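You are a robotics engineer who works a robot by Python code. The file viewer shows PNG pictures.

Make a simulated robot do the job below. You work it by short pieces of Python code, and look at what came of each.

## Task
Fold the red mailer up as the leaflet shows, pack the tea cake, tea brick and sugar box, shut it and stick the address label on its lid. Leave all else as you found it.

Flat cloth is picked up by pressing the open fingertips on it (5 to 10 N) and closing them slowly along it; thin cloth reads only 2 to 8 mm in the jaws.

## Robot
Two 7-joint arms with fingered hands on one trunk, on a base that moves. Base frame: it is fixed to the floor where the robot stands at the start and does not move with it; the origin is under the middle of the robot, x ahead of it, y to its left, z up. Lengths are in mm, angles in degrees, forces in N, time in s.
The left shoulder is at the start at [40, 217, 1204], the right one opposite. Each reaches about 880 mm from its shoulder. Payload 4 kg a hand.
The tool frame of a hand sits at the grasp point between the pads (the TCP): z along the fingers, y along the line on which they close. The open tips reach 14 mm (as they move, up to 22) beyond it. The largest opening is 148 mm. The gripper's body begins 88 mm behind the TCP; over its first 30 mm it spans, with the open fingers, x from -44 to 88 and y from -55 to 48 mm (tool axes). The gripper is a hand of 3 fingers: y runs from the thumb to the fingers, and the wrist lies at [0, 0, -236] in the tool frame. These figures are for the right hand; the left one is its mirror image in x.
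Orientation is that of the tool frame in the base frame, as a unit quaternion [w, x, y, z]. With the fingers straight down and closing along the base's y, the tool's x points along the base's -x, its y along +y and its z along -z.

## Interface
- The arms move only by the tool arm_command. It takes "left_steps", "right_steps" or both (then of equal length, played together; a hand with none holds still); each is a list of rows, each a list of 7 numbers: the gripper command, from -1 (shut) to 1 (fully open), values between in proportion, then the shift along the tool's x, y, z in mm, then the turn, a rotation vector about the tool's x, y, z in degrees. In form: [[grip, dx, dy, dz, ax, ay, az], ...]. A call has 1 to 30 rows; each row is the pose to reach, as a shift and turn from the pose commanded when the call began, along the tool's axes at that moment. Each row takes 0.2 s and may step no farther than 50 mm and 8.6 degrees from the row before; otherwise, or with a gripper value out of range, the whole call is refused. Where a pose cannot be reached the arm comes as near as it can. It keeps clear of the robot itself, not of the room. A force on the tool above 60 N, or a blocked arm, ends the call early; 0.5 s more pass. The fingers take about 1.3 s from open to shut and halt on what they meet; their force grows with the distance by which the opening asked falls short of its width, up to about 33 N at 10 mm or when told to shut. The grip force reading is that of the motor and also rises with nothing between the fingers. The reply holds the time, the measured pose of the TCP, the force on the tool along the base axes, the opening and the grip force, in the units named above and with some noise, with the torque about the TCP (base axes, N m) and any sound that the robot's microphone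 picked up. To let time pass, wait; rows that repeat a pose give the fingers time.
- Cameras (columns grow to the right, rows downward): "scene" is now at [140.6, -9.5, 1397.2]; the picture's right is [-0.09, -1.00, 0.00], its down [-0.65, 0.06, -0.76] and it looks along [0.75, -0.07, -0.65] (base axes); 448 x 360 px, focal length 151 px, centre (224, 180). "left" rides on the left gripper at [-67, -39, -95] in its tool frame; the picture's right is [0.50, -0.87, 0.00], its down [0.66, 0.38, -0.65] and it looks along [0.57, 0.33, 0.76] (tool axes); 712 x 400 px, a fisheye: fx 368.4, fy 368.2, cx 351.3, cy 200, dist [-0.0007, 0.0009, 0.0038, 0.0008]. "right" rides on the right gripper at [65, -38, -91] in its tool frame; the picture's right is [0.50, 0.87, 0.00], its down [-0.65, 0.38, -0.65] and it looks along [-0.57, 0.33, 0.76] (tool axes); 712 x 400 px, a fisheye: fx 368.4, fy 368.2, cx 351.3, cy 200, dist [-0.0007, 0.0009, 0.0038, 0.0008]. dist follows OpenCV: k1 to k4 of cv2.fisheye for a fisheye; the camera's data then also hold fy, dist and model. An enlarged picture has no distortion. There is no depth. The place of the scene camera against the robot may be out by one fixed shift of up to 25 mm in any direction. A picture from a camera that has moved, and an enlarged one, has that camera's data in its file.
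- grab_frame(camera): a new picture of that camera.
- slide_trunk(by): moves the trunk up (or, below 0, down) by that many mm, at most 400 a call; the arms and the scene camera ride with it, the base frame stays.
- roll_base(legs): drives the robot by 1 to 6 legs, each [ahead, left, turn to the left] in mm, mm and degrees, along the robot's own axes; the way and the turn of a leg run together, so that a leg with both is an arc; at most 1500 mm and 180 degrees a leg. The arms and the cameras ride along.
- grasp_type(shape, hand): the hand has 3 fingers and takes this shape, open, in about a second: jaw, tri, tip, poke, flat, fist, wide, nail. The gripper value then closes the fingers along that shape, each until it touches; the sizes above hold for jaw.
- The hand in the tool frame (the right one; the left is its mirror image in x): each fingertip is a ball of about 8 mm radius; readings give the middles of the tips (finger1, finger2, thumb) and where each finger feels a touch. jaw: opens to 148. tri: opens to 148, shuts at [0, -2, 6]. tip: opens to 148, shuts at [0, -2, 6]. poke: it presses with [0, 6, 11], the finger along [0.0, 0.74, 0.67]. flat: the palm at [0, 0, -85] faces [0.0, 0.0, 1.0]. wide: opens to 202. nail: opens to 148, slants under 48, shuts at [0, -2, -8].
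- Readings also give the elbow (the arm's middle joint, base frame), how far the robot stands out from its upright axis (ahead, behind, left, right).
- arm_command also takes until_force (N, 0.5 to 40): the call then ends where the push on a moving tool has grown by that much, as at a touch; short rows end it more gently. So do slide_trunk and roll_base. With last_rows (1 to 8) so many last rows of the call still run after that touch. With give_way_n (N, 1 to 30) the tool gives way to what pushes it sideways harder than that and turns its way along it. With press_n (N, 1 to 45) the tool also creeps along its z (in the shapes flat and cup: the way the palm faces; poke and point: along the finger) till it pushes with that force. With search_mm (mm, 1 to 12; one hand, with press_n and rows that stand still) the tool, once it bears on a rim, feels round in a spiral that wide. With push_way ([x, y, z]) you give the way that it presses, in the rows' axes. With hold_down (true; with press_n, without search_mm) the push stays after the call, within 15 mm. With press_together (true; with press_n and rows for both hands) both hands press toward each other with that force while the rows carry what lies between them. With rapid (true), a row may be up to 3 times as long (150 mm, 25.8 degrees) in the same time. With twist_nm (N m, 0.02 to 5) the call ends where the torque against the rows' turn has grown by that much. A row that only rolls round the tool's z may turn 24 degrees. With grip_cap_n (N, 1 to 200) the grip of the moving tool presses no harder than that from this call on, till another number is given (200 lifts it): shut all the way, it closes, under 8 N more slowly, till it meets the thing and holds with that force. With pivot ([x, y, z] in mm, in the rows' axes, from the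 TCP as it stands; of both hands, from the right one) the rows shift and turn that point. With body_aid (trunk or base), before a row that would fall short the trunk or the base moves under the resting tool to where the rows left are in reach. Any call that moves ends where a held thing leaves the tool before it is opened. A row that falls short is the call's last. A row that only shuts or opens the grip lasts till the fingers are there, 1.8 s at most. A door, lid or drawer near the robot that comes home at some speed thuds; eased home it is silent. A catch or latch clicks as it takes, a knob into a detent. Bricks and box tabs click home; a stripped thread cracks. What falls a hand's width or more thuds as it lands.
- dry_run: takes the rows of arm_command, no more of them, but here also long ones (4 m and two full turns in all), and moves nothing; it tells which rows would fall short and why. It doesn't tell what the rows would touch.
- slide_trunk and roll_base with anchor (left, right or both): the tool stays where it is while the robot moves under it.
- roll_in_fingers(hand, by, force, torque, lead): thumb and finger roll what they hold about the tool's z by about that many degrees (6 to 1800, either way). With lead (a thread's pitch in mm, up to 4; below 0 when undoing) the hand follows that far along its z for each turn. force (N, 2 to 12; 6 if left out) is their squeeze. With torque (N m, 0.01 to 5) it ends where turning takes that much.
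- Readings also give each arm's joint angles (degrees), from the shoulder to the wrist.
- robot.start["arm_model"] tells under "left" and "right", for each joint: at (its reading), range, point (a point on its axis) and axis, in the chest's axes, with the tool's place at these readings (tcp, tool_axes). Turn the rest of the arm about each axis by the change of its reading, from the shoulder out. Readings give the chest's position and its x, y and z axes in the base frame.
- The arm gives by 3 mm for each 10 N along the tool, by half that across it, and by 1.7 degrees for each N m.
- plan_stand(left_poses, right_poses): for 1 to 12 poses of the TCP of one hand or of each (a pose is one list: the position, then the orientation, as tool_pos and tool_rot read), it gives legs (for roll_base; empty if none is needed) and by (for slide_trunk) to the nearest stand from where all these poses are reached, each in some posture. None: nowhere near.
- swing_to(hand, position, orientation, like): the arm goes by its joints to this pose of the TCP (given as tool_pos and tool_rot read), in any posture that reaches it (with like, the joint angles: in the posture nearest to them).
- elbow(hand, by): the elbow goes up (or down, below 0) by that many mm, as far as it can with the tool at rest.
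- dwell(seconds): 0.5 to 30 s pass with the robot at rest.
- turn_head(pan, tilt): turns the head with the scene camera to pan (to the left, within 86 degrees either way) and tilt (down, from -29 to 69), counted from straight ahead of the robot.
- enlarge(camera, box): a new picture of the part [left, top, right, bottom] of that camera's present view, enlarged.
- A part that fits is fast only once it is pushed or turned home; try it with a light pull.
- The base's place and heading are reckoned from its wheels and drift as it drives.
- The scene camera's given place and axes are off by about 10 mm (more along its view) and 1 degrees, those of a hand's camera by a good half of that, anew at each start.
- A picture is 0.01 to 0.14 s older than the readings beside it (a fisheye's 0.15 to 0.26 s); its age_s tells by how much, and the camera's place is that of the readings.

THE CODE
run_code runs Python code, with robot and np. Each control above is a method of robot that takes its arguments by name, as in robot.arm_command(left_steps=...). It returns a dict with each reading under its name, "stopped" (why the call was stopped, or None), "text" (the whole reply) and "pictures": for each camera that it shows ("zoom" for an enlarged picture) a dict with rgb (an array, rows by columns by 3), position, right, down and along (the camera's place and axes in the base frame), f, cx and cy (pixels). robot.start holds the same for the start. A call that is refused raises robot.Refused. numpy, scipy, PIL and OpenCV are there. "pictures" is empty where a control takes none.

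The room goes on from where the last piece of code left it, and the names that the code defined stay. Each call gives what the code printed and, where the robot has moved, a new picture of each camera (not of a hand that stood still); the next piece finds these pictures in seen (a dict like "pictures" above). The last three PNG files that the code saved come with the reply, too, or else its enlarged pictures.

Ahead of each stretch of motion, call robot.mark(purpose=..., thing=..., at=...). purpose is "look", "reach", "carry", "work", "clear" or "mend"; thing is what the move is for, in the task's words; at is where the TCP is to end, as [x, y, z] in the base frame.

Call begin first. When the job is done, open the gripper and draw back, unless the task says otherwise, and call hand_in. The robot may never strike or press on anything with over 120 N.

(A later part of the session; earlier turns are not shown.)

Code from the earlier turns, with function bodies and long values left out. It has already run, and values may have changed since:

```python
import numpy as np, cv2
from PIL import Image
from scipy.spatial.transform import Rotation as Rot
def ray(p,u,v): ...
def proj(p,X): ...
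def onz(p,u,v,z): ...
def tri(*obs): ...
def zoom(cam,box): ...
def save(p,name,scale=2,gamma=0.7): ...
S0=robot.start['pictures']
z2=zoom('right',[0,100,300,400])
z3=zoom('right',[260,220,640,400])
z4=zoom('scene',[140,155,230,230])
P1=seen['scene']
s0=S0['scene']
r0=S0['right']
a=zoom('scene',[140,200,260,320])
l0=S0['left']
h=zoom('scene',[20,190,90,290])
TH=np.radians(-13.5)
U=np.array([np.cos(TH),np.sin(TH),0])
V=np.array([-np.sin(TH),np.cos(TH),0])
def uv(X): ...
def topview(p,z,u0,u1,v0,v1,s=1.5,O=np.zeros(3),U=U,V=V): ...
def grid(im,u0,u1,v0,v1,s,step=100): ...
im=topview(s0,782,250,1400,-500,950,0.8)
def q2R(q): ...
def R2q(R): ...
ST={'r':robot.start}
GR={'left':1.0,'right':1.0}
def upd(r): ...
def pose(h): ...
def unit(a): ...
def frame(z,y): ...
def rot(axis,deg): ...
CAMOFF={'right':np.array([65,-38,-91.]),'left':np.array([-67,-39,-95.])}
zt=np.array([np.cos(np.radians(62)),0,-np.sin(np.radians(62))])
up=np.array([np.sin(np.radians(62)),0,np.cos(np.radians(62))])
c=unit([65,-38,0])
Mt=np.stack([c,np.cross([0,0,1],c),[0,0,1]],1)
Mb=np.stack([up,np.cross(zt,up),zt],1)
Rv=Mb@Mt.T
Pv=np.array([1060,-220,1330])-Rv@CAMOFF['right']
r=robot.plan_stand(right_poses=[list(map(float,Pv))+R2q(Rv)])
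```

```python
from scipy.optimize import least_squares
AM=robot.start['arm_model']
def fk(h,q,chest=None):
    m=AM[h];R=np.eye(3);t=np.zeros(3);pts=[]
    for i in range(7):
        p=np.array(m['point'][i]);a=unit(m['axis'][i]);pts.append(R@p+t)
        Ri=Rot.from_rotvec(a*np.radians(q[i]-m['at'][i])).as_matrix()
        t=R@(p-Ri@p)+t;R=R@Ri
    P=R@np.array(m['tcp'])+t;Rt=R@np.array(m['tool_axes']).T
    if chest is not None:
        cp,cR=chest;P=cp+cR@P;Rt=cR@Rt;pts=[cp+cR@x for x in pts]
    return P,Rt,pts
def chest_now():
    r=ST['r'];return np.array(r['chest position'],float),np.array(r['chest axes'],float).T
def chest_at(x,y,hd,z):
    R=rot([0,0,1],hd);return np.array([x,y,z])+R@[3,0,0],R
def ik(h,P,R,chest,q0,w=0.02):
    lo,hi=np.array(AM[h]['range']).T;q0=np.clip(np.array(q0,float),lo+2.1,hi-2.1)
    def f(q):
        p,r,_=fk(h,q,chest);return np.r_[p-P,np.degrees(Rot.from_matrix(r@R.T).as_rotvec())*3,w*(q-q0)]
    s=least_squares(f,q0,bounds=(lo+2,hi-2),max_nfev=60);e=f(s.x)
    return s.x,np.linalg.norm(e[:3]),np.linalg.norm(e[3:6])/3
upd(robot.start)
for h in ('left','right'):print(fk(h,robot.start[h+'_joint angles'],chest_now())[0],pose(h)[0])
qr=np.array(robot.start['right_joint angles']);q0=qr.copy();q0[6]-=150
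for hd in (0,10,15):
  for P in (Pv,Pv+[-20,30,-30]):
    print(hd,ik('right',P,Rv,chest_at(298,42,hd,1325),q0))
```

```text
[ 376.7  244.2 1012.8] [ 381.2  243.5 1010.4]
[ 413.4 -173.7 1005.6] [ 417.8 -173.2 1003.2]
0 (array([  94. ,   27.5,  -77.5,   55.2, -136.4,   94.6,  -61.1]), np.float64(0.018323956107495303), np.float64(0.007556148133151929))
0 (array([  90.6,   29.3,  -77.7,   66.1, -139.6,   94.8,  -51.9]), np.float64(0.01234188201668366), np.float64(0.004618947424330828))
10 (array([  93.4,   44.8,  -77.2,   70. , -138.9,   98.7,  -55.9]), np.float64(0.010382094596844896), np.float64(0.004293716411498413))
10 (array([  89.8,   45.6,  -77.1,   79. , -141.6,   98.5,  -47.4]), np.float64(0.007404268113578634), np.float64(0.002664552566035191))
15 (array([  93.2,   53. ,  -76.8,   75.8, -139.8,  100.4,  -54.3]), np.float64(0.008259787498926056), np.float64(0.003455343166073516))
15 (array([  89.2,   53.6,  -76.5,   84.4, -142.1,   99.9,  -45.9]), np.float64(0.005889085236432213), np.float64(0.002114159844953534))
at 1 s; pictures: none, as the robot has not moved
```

```python
def path_rows(h,wps,start=None,vmax=42,wmax=7.8):
    """wps: list of (P,R,g). returns cumulative cost list + interpolator"""
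    P0,R0=start if start is not None else pose(h)
    Ps=[P0];Rs=[R0];gs=[GR[h]]
    for w in wps:
        Ps.append(Ps[-1] if w[0] is None else np.array(w[0],float));Rs.append(Rs[-1] if w[1] is None else w[1]);gs.append(gs[-1] if len(w)<3 or w[2] is None else w[2])
    cs=[max(np.linalg.norm(Ps[i+1]-Ps[i])/vmax,np.degrees(Rot.from_matrix(Rs[i].T@Rs[i+1]).magnitude())/wmax,1e-6) for i in range(len(wps))]
    return Ps,Rs,gs,cs
def interp(Ps,Rs,gs,i,t):
    rv=Rot.from_matrix(Rs[i].T@Rs[i+1]).as_rotvec()
    return Ps[i]+(Ps[i+1]-Ps[i])*t,Rs[i]@Rot.from_rotvec(rv*t).as_matrix(),gs[i]+(gs[i+1]-gs[i])*t
def plan(left=None,right=None,vmax=42,wmax=7.8,hold=0,start=None):
    H={h:path_rows(h,w,(start or {}).get(h),vmax,wmax) for h,w in (('left',left),('right',right)) if w}
    seq={h:[] for h in H}
    same=len({len(v[3]) for v in H.values()})==1
    if same:
        cs=np.max([v[3] for v in H.values()],0)
        for i,c in enumerate(cs):
            n=max(1,int(np.ceil(c-1e-6)))
            for k in range(1,n+1):
                for h,v in H.items():seq[h].append(interp(*v[:3],i,k/n))
    else:
        for h,v in H.items():
            for i,c in enumerate(v[3]):
                n=max(1,int(np.ceil(c-1e-6)))
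                for k in range(1,n+1):seq[h].append(interp(*v[:3],i,k/n))
        N=max(len(s) for s in seq.values())
        for h in seq:seq[h]+=[seq[h][-1]]*(N-len(seq[h]))
    for h in seq:seq[h]+=[seq[h][-1]]*hold
    return seq,{h:(v[0][0],v[1][0]) for h,v in H.items()}
def torows(s,P0,R0):
    rows=[];prev=np.zeros(3)
    for P,R,g in s:
        rv=np.degrees(Rot.from_matrix(R0.T@R).as_rotvec());n=np.linalg.norm(rv)
        if n>1e-6:
            alt=rv*(n-360)/n
            if np.linalg.norm(alt-prev)<np.linalg.norm(rv-prev):rv=alt
        prev=rv;rows.append([float(np.clip(g,-1,1))]+[float(x) for x in R0.T@(P-P0)]+[float(x) for x in rv])
    return rows
CMD={}
def brief(r,hs=('left','right')):
    for h in hs:
        print(h,'pos',np.array(r[h+'_tool_pos']),'uv',uv(np.array(r[h+'_tool_pos'])),'F',np.array(r[h+'_wrist_force']),'w',r[h+'_width'],'gf',r[h+'_gripper_force'],'elb',uv(np.array(r[h+'_elbow'])).round(),'q',np.round(r[h+'_joint angles']))
    L=r['text'].split('\n');known=tuple(k+':' for k in robot.start.keys())
    ex=[l for l in L if not l.startswith(known) and not l.startswith('at ')]
    print('t',r['clock'],'stopped',r['stopped'],ex)
def runseq(seq,starts,dry=False,quiet=False,**kw):
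    N=len(next(iter(seq.values())));k=0;st=dict(starts)
    nch=int(np.ceil(N/30));per=int(np.ceil(N/nch))
    if dry:
        idx=sorted(set(np.linspace(0,N-1,min(N,30)).round().astype(int)))
        r=robot.dry_run(**{h+'_steps':[torows(s,*st[h])[i] for i in idx] for h,s in seq.items()});print(N,'rows;',r['text']);return r
    while k<N:
        a={h+'_steps':torows(s[k:k+per],*st[h]) for h,s in seq.items()}
        r=upd(robot.arm_command(**a,**kw));k=min(N,k+per)
        for h,s in seq.items():
            GR[h]=s[k-1][2];st[h]=s[k-1][:2]
            if r['stopped']:CMD.pop(h,None)
            else:CMD[h]=st[h]
        if r['stopped']:break
    if any(x in kw for x in ('press_n','give_way_n')):
        for h in seq:CMD.pop(h,None)
    if not quiet:brief(r,tuple(seq))
    return r
def cmdpose(h):
    P,R=pose(h)
    if h in CMD and np.linalg.norm(CMD[h][0]-P)<12:return CMD[h]
    return P,R
def go(left=None,right=None,vmax=42,wmax=7.8,hold=0,dry=False,**kw):
    seq,st=plan(left,right,vmax,wmax,hold,{h:cmdpose(h) for h in ('left','right')})
    return runseq(seq,st,dry,**kw)
def other(r):
    CMD.clear();upd(r);brief(r);print('base',r['robot x, y, heading'],'chest',r['chest position'],r['trunk travel left (down, up)']);return r
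robot.mark(purpose='look',thing='leaflet',at=[float(x) for x in Pv])
other(robot.slide_trunk(by=120))
other(robot.roll_base(legs=[[293,42,0]]))
P,R=pose('right')
Pv2=Pv+[-10,15,-15]
wp=[(P*0.55+Pv2*0.45+[0,0,30],rot([0,1,0],-12)@R@rot([0,0,1],-85),1),(Pv2,Rv,1)]
go(right=wp,dry=True)
```

```text
left pos [ 380.5  245.6 1130.4] uv [ 312.7  327.6 1130.4] F [0.3 0.4 1.3] w 148.0 gf 0.0 elb [ 147.  548. 1317.] q [  86.   55.  -76.  129. -128.  125.  -59.]
right pos [ 419.3 -173.  1121.8] uv [ 448.1  -70.3 1121.8] F [-0.1 -0.1 -0.4] w 147.8 gf 0.1 elb [ 426. -347. 1310.] q [  86.   41.  -77.  121. -131.  125.  126.]
t 3.5 stopped None []
base [2.2, 2.1, -0.3] chest [6.0, 0.9, 1322.6] [-495.0, 11.0]
left pos [ 671.3  286.2 1133.4] uv [ 585.9  435.  1133.4] F [-0.4  0.1  0.6] w 148.0 gf 0.0 elb [ 423.  659. 1320.] q [  87.   55.  -75.  129. -128.  125.  -59.]
right pos [ 707.9 -132.2 1124.4] uv [ 719.2   36.7 1124.4] F [-0.3  0.4 -0.2] w 147.8 gf 0.1 elb [ 702. -239. 1312.] q [  86.   42.  -77.  121. -131.  125.  126.]
t 6.2 stopped None []
base [291.8, 46.3, 0.0] chest [296.5, 42.3, 1322.4] [-493.0, 13.0]
20 rows; every row is in reach
right fingertips at the last pose, as now bent (base frame): [[1066.0, -276.0, 1214.0], [958.0, -205.0, 1156.0], [1067.0, -134.0, 1214.0]]
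at 6 s; pictures: scene, right, left
```

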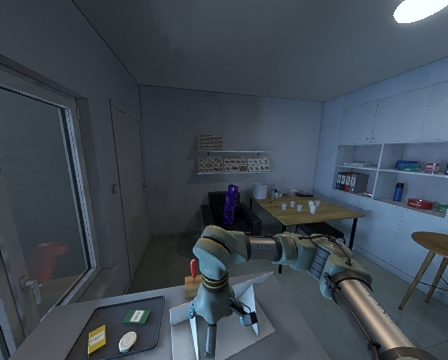

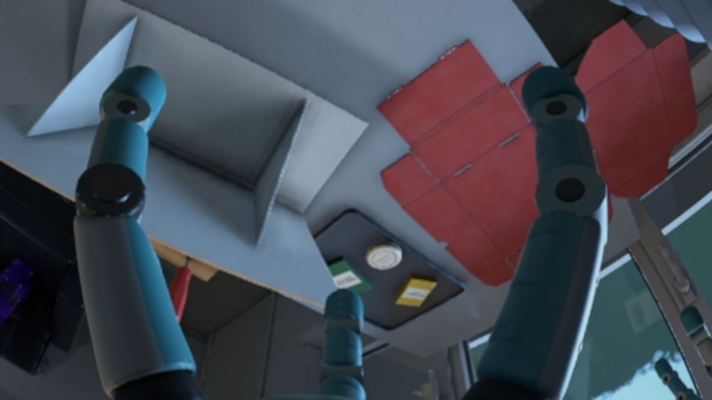

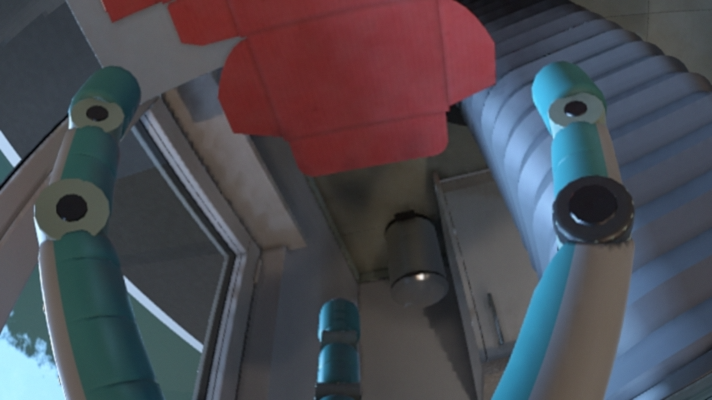

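```python
S1=dict(seen)
zr1=zoom('right',[300,0,712,330]);zl1=zoom('left',[80,0,520,200])
def plane_of(p,a,b):
    o,d1=ray(p,*a);_,d2=ray(p,*b);n=unit(np.cross(d1,d2));return n,n@o
pl=[plane_of(S1['right'],(0,158),(325,308)),plane_of(z2,(0,654),(305,675)),plane_of(a,(165/2,199/2),(648/2,114/2))]
for y in (-50,-400):
    A=np.array([[n[0],n[2]] for n,c in pl]);b=np.array([c-n[1]*y for n,c in pl]);print(y,np.linalg.lstsq(A,b,rcond=None)[0],np.linalg.solve(A[:2],b[:2]))
print(tri((S1['right'],368,123),(z2,702,387)))
print(tri((S1['right'],468,39),(z3,251/1.5,363/1.5)),tri((S1['right'],377,107),(z3,101/1.5,447/1.5)))
save(zr1,'a.png',1.5);save(zl1,'b.png',1.5)
```

```text
-50 [ 895.8 1057.5] [ 874.2 1052.9]
-400 [ 878.8 1056.1] [ 857.2 1051.6]
(array([831.2, -36.4, 794.1]), [1.7, 1.7])
(array([669.7,   4.6, 794.7]), [1.7, 1.7]) (array([804.9, -38.9, 795.4]), [1.5, 1.5])
at 6 s; pictures: a.png, b.png
```

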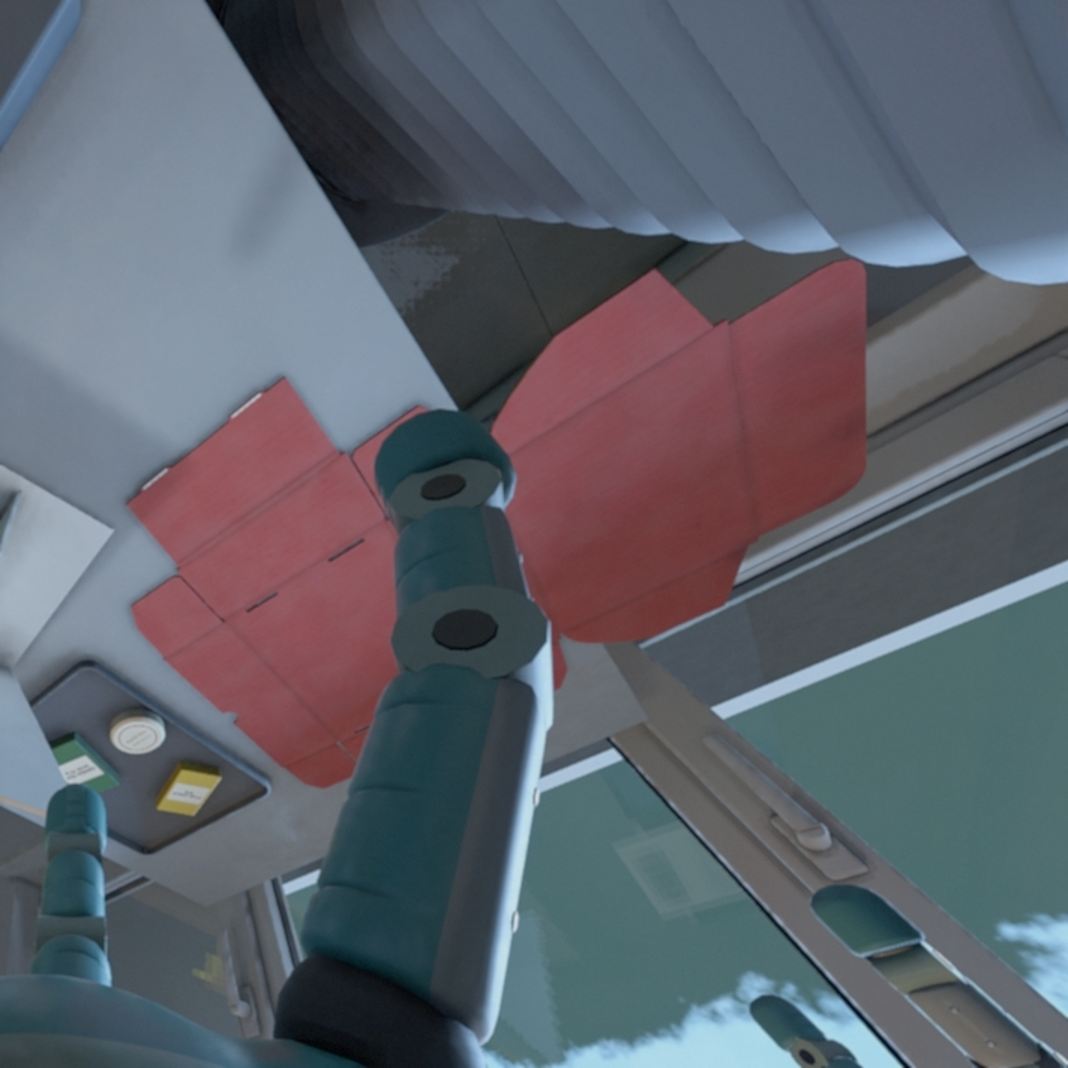

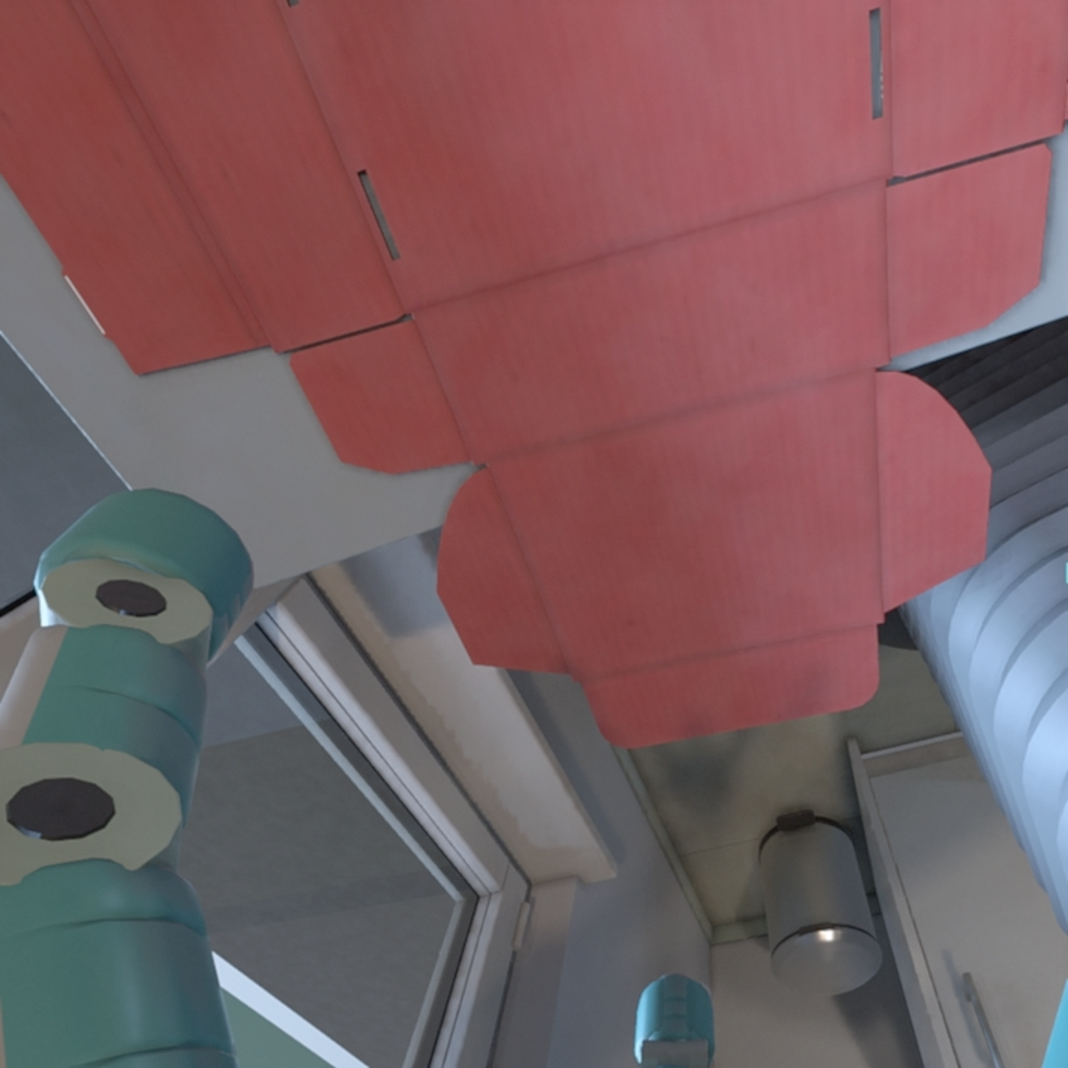

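```python
P,R=pose('right')
Pv2=Pv+[-25,0,-10]
wp=[(P*0.55+Pv2*0.45+[0,0,30],rot([0,1,0],-12)@R@rot([0,0,1],-85),1),(Pv2,Rv,1)]
robot.mark(purpose='look',thing='leaflet',at=[float(x) for x in Pv2])
r=go(right=wp)
```

```text
right pos [1011.7 -221.2 1204.1] uv [1035.4   21.1 1204.1] F [-0.8  0.   0.1] w 147.8 gf 0.0 elb [ 713. -186. 1394.] q [ 104.   33.  -99.   67. -119.   83.  -48.]
t 11.3 stopped None ["right joints allow a turn about the tool's z of: [240.0, -120.0]"]
at 11 s; pictures: scene, right
```

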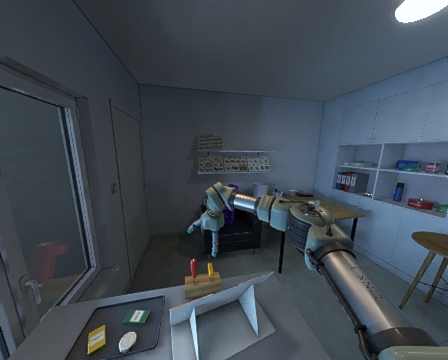

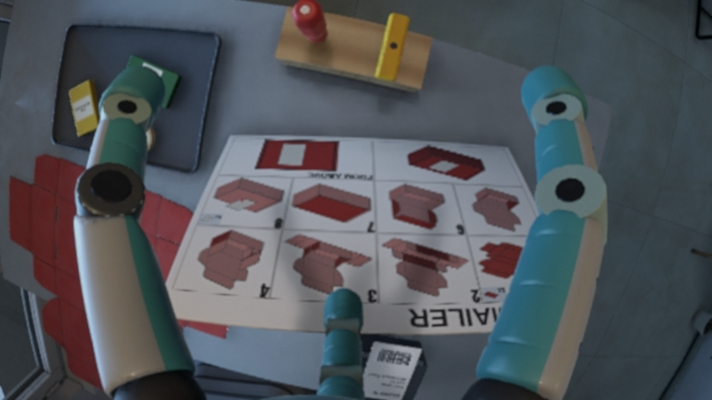

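```python
S2=dict(seen)
Lz=zoom('right',[160,110,560,350])
# plane of the leaflet
pc=S2['right']
TL=onz(pc,176,318,1052);BL=onz(pc,229,135,795);BR=onz(pc,507,147,795);print(TL,BL,BR)
ex=unit(BL-BR);ey=BL-TL;ey=unit(ey-ex*(ey@ex));Hh=(BL-TL)@ey;Ww=np.linalg.norm(BL-BR);O=BR-ey*Hh
print(Ww,Hh)
def planeview(p,O,ex,ey,x0,x1,y0,y1,s):
    xs=np.arange(x0,x1,1/s);ys=np.arange(y0,y1,1/s)
    X=O+ys[:,None,None]*ey+xs[None,:,None]*ex
    d=X-p['position'];c=np.stack([d@p['right'],d@p['down'],d@p['along']],-1)
    fx=p['f'];fy=p.get('fy',fx)
    if p.get('model')=='fisheye':
        r=np.hypot(c[...,0],c[...,1]);t=np.arctan2(r,c[...,2]);k=p['dist'];td=t*(1+k[0]*t**2+k[1]*t**4+k[2]*t**6+k[3]*t**8)
        mx=p['cx']+fx*td*c[...,0]/r;my=p['cy']+fy*td*c[...,1]/r
    else:
        mx=p['cx']+fx*c[...,0]/c[...,2];my=p['cy']+fy*c[...,1]/c[...,2];mx[c[...,2]<=0]=-10
    return cv2.remap(p['rgb'],mx.astype(np.float32),my.astype(np.float32),cv2.INTER_CUBIC)
def zoom_on(cam,p,pts,m=4):
    q=np.array([proj(p,x) for x in pts]);h,w=p['rgb'].shape[:2]
    return zoom(cam,[max(0,q[:,0].min()-m),max(0,q[:,1].min()-m),min(w,q[:,0].max()+m),min(h,q[:,1].max()+m)])
s=3.2;out=np.zeros((int((Hh+20)*s)+5,int((Ww+20)*s)+5,3),np.uint8);LT={}
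for i in range(4):
    for j in range(3):
        x0=-10+i*(Ww+20)/4;x1=x0+(Ww+20)/4;y0=-10+j*(Hh+20)/3;y1=y0+(Hh+20)/3
        z=zoom_on('right',pc,[O+x*ex+y*ey for x in (x0,x1) for y in (y0,y1)],8);LT[i,j]=z
        t=planeview(z,O,ex,ey,x0,x1,y0,y1,s);a0=int((y0+10)*s);b0=int((x0+10)*s);out[a0:a0+t.shape[0],b0:b0+t.shape[1]]=t
LEAF=out
save(out,'a.png',1,0.75)
```

```text
[ 863.   -58.9 1052. ] [1012.6  -40.7  795. ] [ 993.8 -456.   795. ]
415.71406397219255 296.88664430018207
at 11 s; pictures: a.png
```

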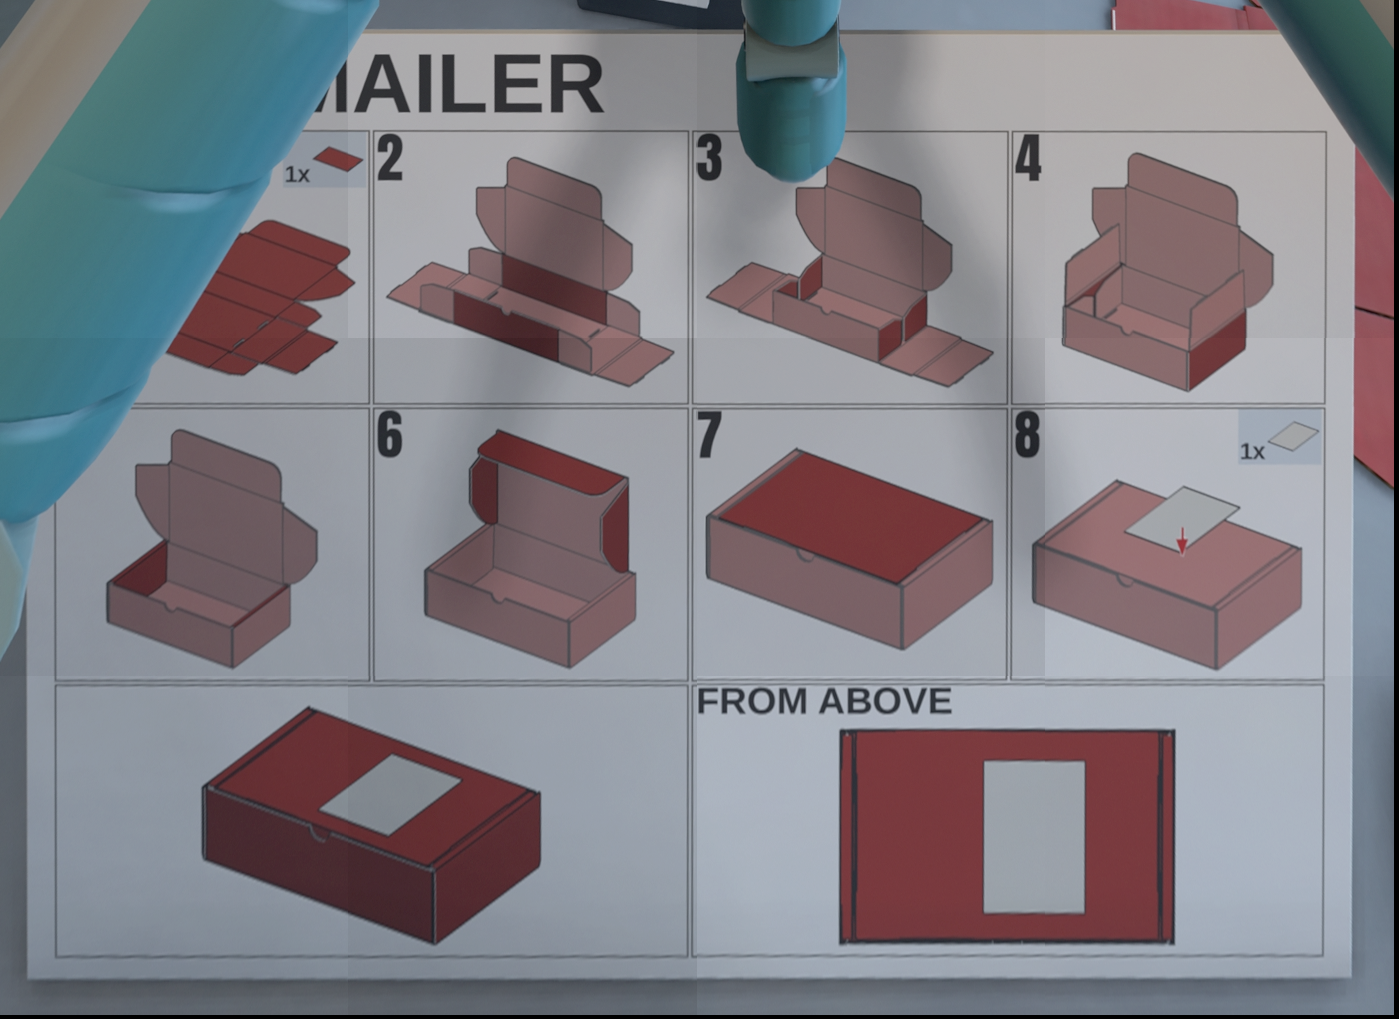

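```python
zlab=zoom('right',[340,320,450,400]);save(zlab,'a.png',1)
ztray=zoom('right',[45,15,230,185]);save(ztray,'b.png',1.3)
ztool=zoom('right',[265,0,445,100]);save(ztool,'c.png',1)
```

```text
at 11 s; pictures: a.png, b.png, c.png
```

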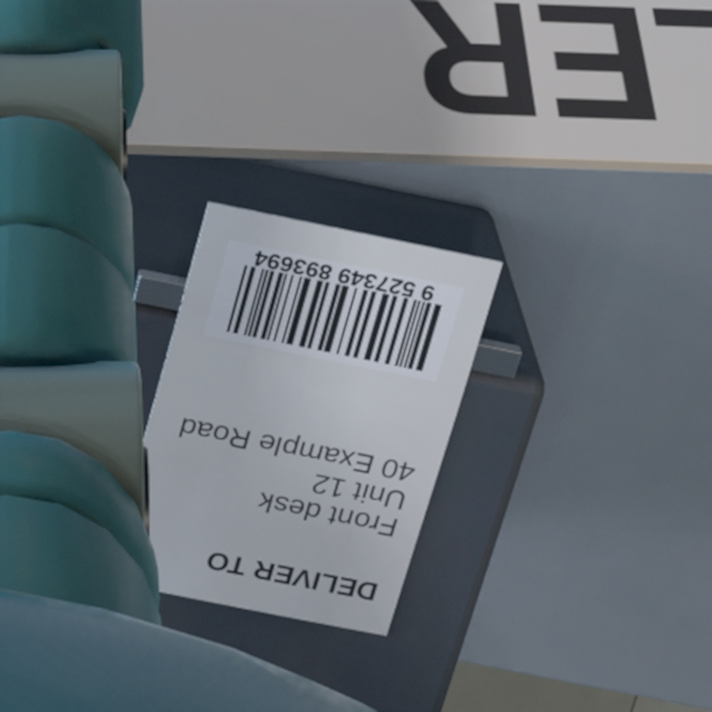

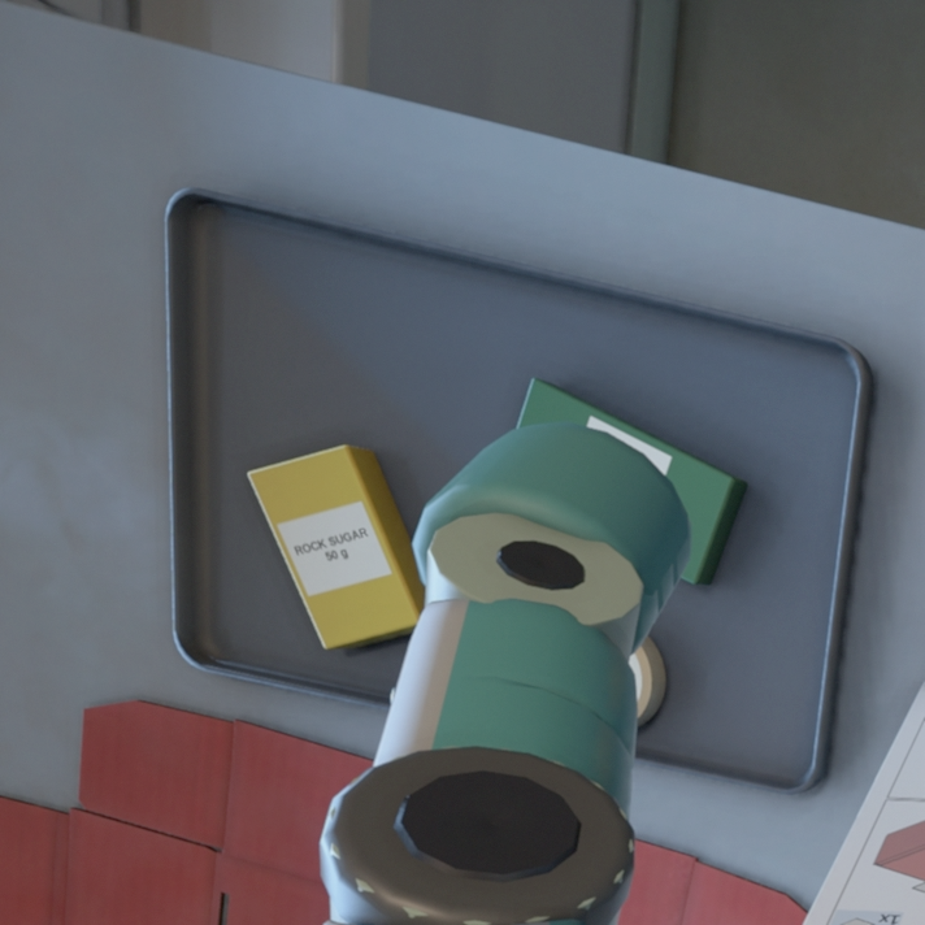

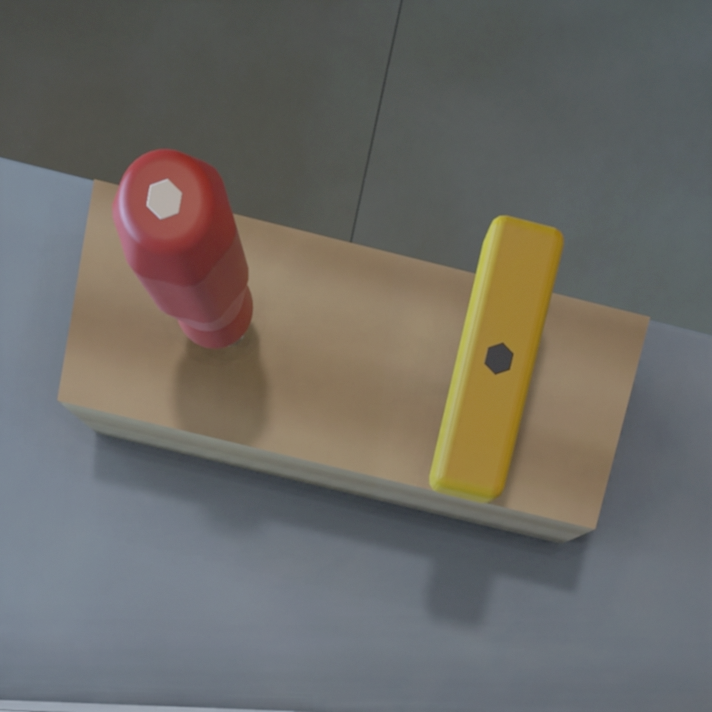

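```python
robot.mark(purpose='look',thing='red mailer',at=[float(x) for x in pose('right')[0]])
r=upd(robot.turn_head(pan=18,tilt=52))
S3={'scene':robot.grab_frame(camera='scene')['pictures']['scene']}
save(S3['scene'],'a.png',3,0.7)
```

```text
at 13 s; pictures: scene, a.png
```

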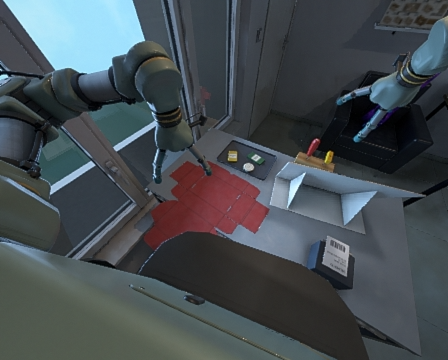

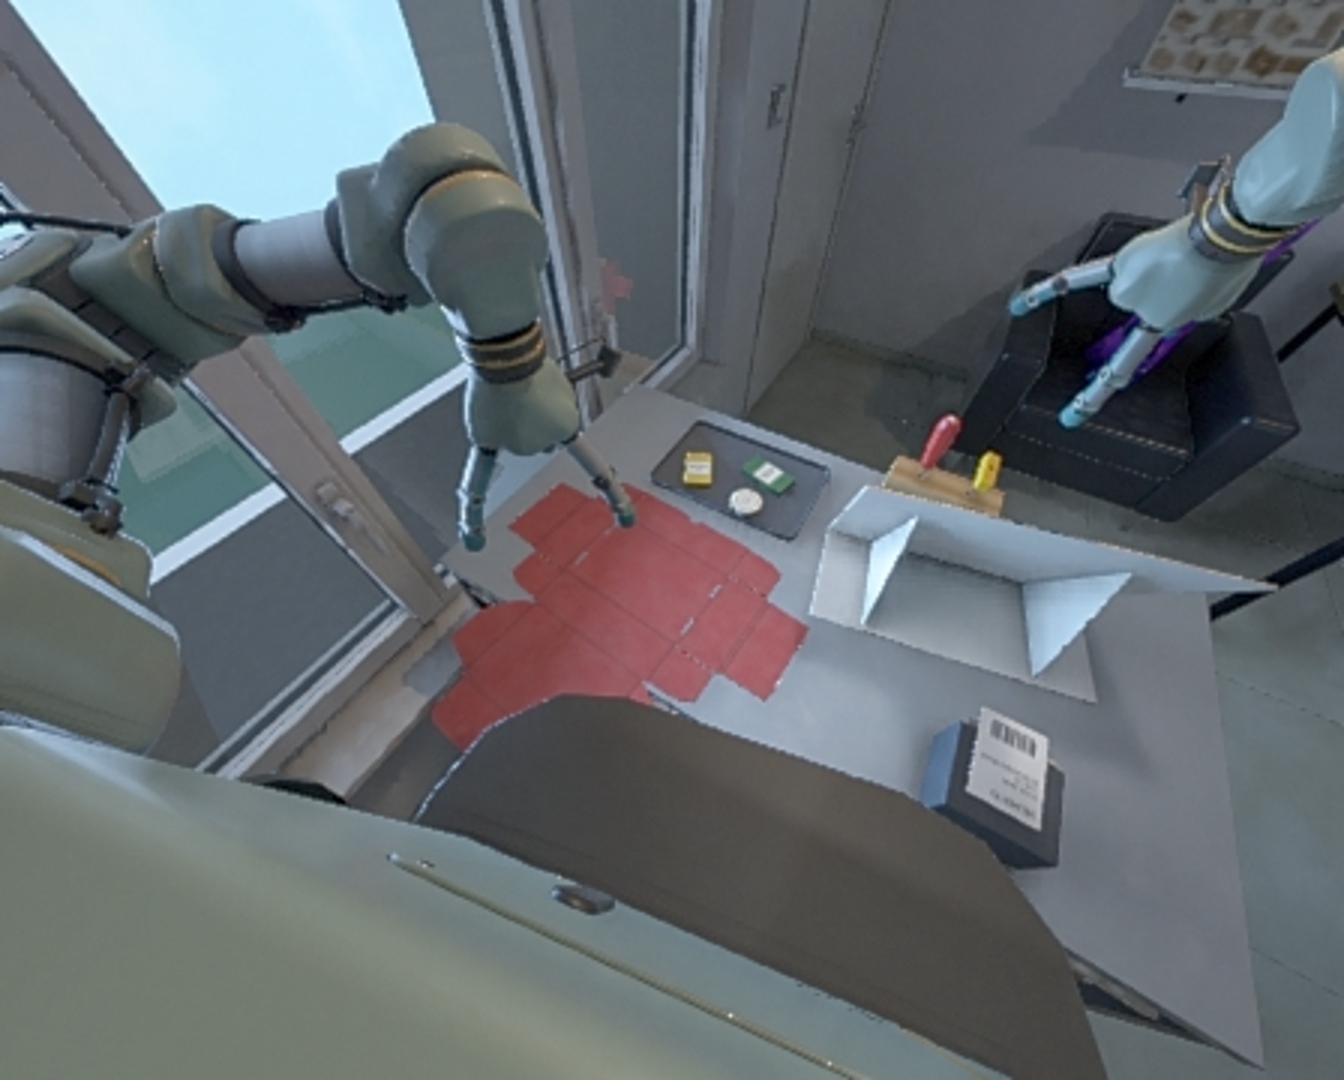

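```python
zb3=zoom('scene',[140,150,280,255]);save(zb3,'a.png',3,0.7)
zl3=zoom('scene',[295,225,370,295]);save(zl3,'b.png',2,0.7)
zt3=zoom('scene',[210,130,285,190]);save(zt3,'c.png',2,0.7)
```

```text
at 13 s; pictures: a.png, b.png, c.png
```

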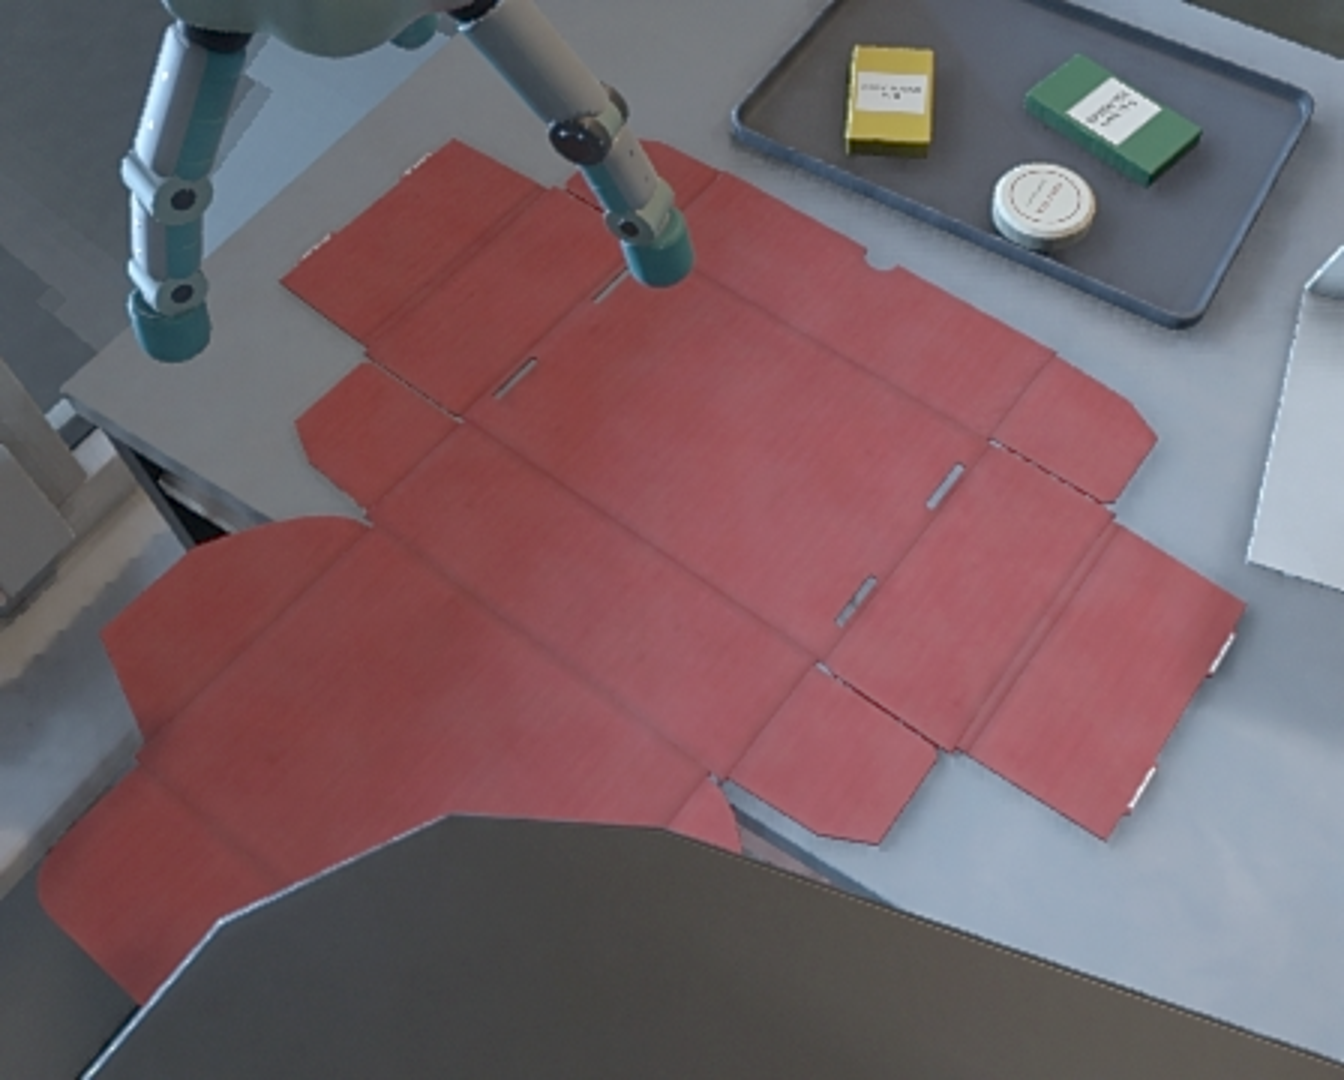

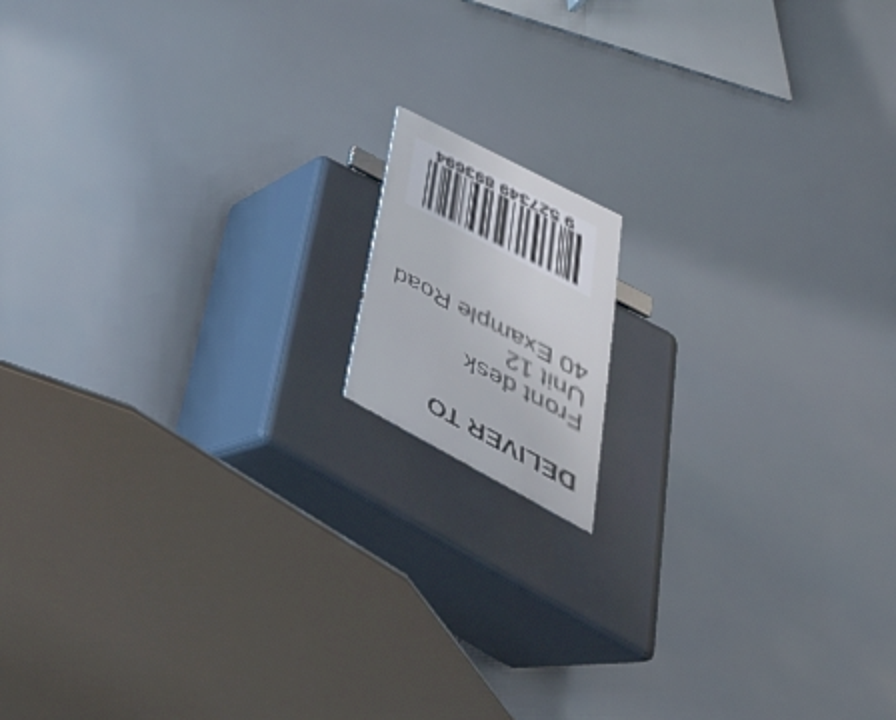

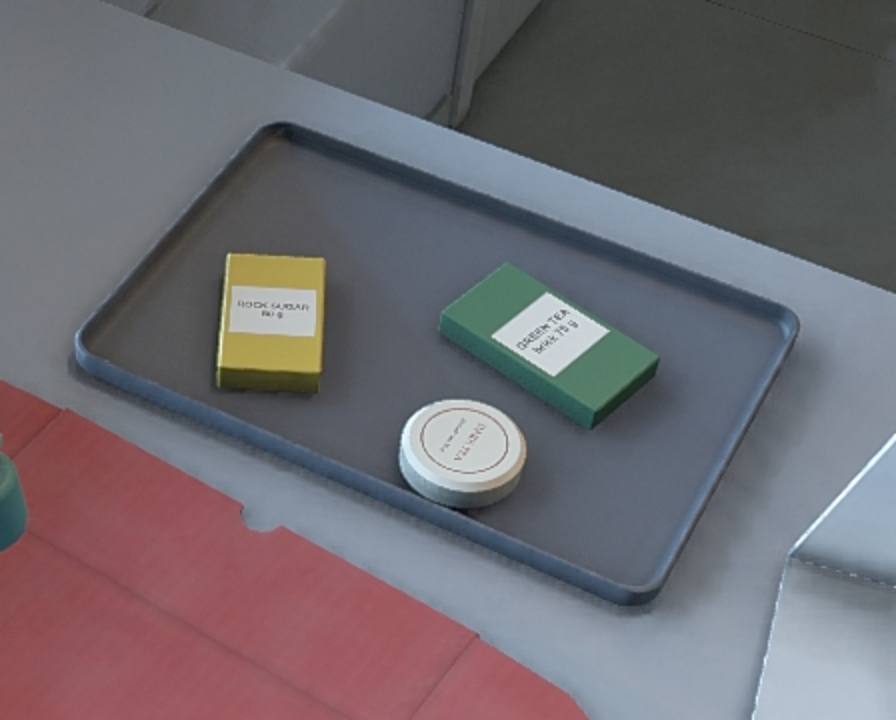

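```python
OBS=[]  # (name,cam,epoch,pic,u,v,sigma_px)
def addobs(cam,ep,p,sc,d,sig=1.5):
    for k,(u,v) in d.items():OBS.append((k,cam,ep,p,(u+.5)/sc-.5,(v+.5)/sc-.5,sig))
addobs('scene',0,z4,2,dict(SRn=(702,403),SRf=(769,229),BnR=(422,363),BfR=(531,183),BnL=(30,291),BfL=(183,128),ERb=(509,465),ERf=(669,146),STl=(762,202)))
addobs('right',0,z3,1.5,dict(SRn=(251,363),SRf=(101,447),BnR=(395,458),BfR=(234,527),BfL=(392,617),ERb=(404,382),ERf=(123,517)))
addobs('right',0,z2,1,dict(STl=(702,387),STr=(280,251),LBnl=(559,257)))
addobs('right',1,zr1,1.5,dict(SRn=(285,377),SRf=(127,504),BfR=(224,622),BfL=(342,746),ERb=(420,405),ERf=(132,605),LFL=(727,605),LFR=(654,269),STl=(112,528),SG1=(194,815),SG3=(217,771)))
addobs('left',1,zl1,1.5,dict(BnR=(888,181),BnL=(411,315),ERb=(1040,288),SLn=(138,376),ELb=(341,461),ELb2=(393,474),LFL=(473,664),LFR=(985,563)))
addobs('scene',1,zb3,3,dict(SRn=(1107,840),SRf=(1246,603),BnR=(818,661),BfR=(990,440),BnL=(463,420),ERb=(879,844),ERf=(1158,437),SLn=(279,282),SLf=(456,138),ELb=(296,427),ELb2=(309,463),LFL=(100,635),STl=(1246,561),FwR=(1055,352),FwL=(724,171),TBnl=(61,393)),1)
addobs('scene',1,zl3,2,dict(STr=(791,99),LBfl=(398,106),LBfr=(622,214),LBnr=(593,533),LBnl=(344,396)))
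addobs('scene',1,zt3,2,dict(SG1=(227,253),SG2=(326,257),SG3=(217,371),GR1=(507,263),GR2=(659,358),FwR=(478,634),FwL=(66,408)))
addobs('right',1,zlab,1,dict(LBfl=(208,202),LBfr=(503,262),LBnr=(387,635)),3)
addobs('right',1,ztray,1.3,dict(BfL=(220,851),SG1=(248,472),SG2=(346,445),SG3=(325,649),GR1=(533,378),GR2=(735,478),FwR=(696,857),FwL=(235,720)),2)
for h,p in (('right',S0['right']),('left',S0['left'])):
    P=np.array(robot.start[h+'_tool_pos']);R=q2R(robot.start[h+'_tool_rot'])
    print(h,[proj(p,P+R@t) for t in np.array(robot.start[h+'_fingertips'])])
CE={c:np.zeros(6) for c in ('scene','right','left')}
def corr(p,cam,ce=None,base=None):
    e=(ce or CE)[cam];A=np.stack([p['right'],p['down'],p['along']],1)
    pos=p['position']+A@e[:3];A=A@Rot.from_rotvec(np.radians(e[3:6])).as_matrix()
    if base is not None:
        Rb=rot([0,0,1],base[2]+1e-9);pos=Rb@pos+[base[0],base[1],0];A=Rb@A
    q=dict(p);q['position']=pos;q['right'],q['down'],q['along']=A.T;return q
FLAT='SRn SRf BnR BfR BnL BfL ERb ERf SLn SLf ELb ELb2 FwR FwL'.split()
KNOWN=[]  # (cam,pic,X,u,v,sig_px)
def BA(zprior=None,show=True):
    names=sorted({o[0] for o in OBS});X0=[]
    for n in names:
        ob=[(o[3],o[4],o[5]) for o in OBS if o[0]==n];X0.append(tri(*ob)[0] if len(ob)>1 else onz(*ob[0],792))
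    eps=sorted({o[2] for o in OBS if o[2]!=1})
    def unpack(x):
        ce={c:x[6*i:6*i+6] for i,c in enumerate(('scene','right','left'))}
        b={e:x[19+3*i:22+3*i] for i,e in enumerate(eps)};b[1]=None
        return ce,x[18],b,dict(zip(names,x[19+3*len(eps):].reshape(-1,3)))
    def f(x):
        ce,zt,b,X=unpack(x);res=[];cache={}
        for n,c,e,p,u,v,s in OBS:
            if id(p) not in cache:cache[id(p)]=corr(p,c,ce,b[e])
            res+=list((proj(cache[id(p)],X[n])-[u,v])/np.hypot(s,p['f']*0.002))
        for c,p,Xk,u,v,s in KNOWN:res+=list((proj(corr(p,c,ce),Xk)-[u,v])/s)
        res+=list(ce['scene']/[15,15,18,1,1,1])+list(ce['right']/[5,5,6,.6,.6,.6])+list(ce['left']/[5,5,6,.6,.6,.6])
        for e in eps:res+=list(b[e]/[5,5,.4])
        res+=[(X[n][2]-zt)/1 for n in FLAT]+[(X['TBnl'][2]-zt+3)]
        if zprior:res.append((zt-zprior)/0.5)
        return np.array(res)
    x0=np.r_[np.zeros(18),792,np.zeros(3*len(eps)),np.array(X0).ravel()]
    s=least_squares(f,x0,loss='soft_l1',x_scale='jac');ce,zt,b,X=unpack(s.x);CE.update(ce)
    if show:
        print('rms',np.sqrt(np.mean(s.fun**2)),'z',zt,{k:np.round(v,2).tolist() for k,v in ce.items()},b)
        for n in names:print(n,X[n],uv(X[n]))
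    return X,zt
XP,ZT=BA()
```

```text
right [array([577.7,  83.9]), array([352.6, 315. ]), array([124.5,  83.8])]
left [array([128.5,  74.6]), array([350.2, 305.9]), array([571.8,  75.7])]
rms 0.4278745082333164 z 804.5713143332612 {'scene': [6.9, 15.35, 19.35, -0.58, -0.25, -0.66], 'right': [2.32, 0.62, -14.28, -0.05, -0.02, -0.56], 'left': [5.73, -3.12, 1.7, 0.04, 0.75, -0.19]} {0: array([-2.6, -0.1, -0. ]), 1: None}
BfL [923.5 335.1 804.8] [819.8 541.5 804.8]
BfR [852.3 106.2 804.5] [803.9 302.2 804.5]
BnL [772.8 382.2 804.6] [662.2 552.  804.6]
BnR [701.  153.5 804.4] [645.8 312.9 804.4]
ELb [741.8 467.7 804.5] [612.2 627.9 804.5]
ELb2 [722.1 447.5 804.6] [597.7 603.7 804.6]
ERb [625.5 100.1 804.5] [584.8 243.4 804.5]
ERf [882.7  19.8 804.6] [853.7 225.3 804.6]
FwL [992.2 311.  804.7] [892.1 534.1 804.7]
FwR [920.8  84.2 804.6] [875.7 296.8 804.6]
GR1 [1150.2  121.6  820.8] [1090.1  386.7  820.8]
GR2 [1107.2   34.3  819.3] [1068.6  291.8  819.3]
LBfl [ 715.8 -256.3  877.6] [755.9 -82.1 877.6]
LBfr [ 699.8 -329.6  878.4] [ 757.5 -157.1  878.4]
LBnl [ 606.4 -231.7  877.3] [643.8 -83.7 877.3]
LBnr [ 589.5 -304.8  879. ] [ 644.4 -158.8  879. ]
LFL [601.7 494.2 804.5] [469.7 621.  804.5]
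LFR [496.6 159.  803.5] [445.8 270.5 803.5]
SG1 [1108.9  261.9  822.1] [1017.1  513.5  822.1]
SG2 [1120.7  211.7  823.5] [1040.3  467.5  823.5]
SG3 [1027.9  242.6  820.1] [942.9 475.9 820.1]
SLf [965.1 482.9 804.6] [825.7 694.9 804.6]
SLn [825.2 528.3 804.6] [679.1 706.4 804.6]
SRf [798.4 -39.7 804.5] [785.6 147.7 804.5]
SRn [660.6   2.8 804.5] [641.7 156.9 804.5]
STl [824.  -37.3 803.2] [809.9 156.1 803.2]
STr [ 806.3 -450.8  807.9] [ 889.3 -250.1  807.9]
TBnl [719.8 603.4 801.6] [559.  754.7 801.6]
at 13 s; pictures: none, as the robot has not moved
```

```python
C=lambda p,cam:corr(p,cam)
def T(*ob):
    X,e=tri(*ob);return uv(X),e
print('handle',T((C(zr1,'right'),818/1.5,838/1.5),(C(S3['scene'],'scene'),343/3,510/3),(C(z3,'right'),925/1.5,765/1.5)))
print('handle top',T((C(zr1,'right'),710/1.5,738/1.5),(C(z3,'right'),830/1.5,615/1.5)))
print('glass corner',T((C(zr1,'right'),610/1.5,740/1.5),(C(S3['scene'],'scene'),400/3,605/3)))
print('sill corner',T((C(zl1,'left'),617/1.5,877/1.5),(C(l0,'left'),446/2,440/2)))
print('recess corner',T((C(zl1,'left'),578/1.5,878/1.5),(C(l0,'left'),395/2,442/2)))
print('frame corner',T((C(zl1,'left'),530/1.5,884/1.5),(C(l0,'left'),343/2,450/2)))
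for Z in (792,802):
  print('edge',[uv(onz(C(zl1,'left'),u/1.5,v/1.5,Z)) for u,v in ((310,572),(440,527),(900,366),(1060,318))],[uv(onz(C(zr1,'right'),u/1.5,v/1.5,Z)) for u,v in ((210,5),(458,408))])
  print('tray',[uv(onz(C(zt3,'scene'),u/2,v/2,Z+15)) for u,v in ((72,358),(650,598),(805,312),(275,118))])
im=topview(C(zb3,'scene'),ZT,330,1000,80,780,1.6);Image.fromarray(grid(im,330,1000,80,780,1.6,50)).save('a.png')
```

```text
handle (array([517. , 855.1, 923.8]), [2.4, 2.3, 0.1])
handle top (array([520.5, 845. , 803. ]), [0.4, 0.4])
glass corner (array([534.9, 818.3, 747.4]), [66.9, 66.9])
sill corner (array([-105.8,  757. ,  478.2]), [3.2, 3.2])
recess corner (array([-79.6, 814.2, 490.3]), [4.7, 4.7])
frame corner (array([-75.4, 898.4, 486. ]), [5.0, 5.0])
edge [array([557.6, 696. , 792. ]), array([559.8, 598.7, 792. ]), array([567.2, 311. , 792. ]), array([565.7, 227.4, 792. ])] [array([567.6, -18.1, 792. ]), array([564. , 274.8, 792. ])]
tray [array([921.5, 548.6, 807. ]), array([934.6, 237.3, 807. ]), array([1153.2,  242.1,  807. ]), array([1144.1,  556.7,  807. ])]
edge [array([560. , 689.2, 802. ]), array([562.2, 594.2, 802. ]), array([569.4, 313.2, 802. ]), array([567.9, 231.5, 802. ])] [array([569.6, -18.2, 802. ]), array([566.1, 268.1, 802. ])]
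tray [array([913.5, 542.7, 817. ]), array([926.4, 236.2, 817. ]), array([1141.7,  240.9,  817. ]), array([1132.7,  550.7,  817. ])]
at 13 s; pictures: a.png
```

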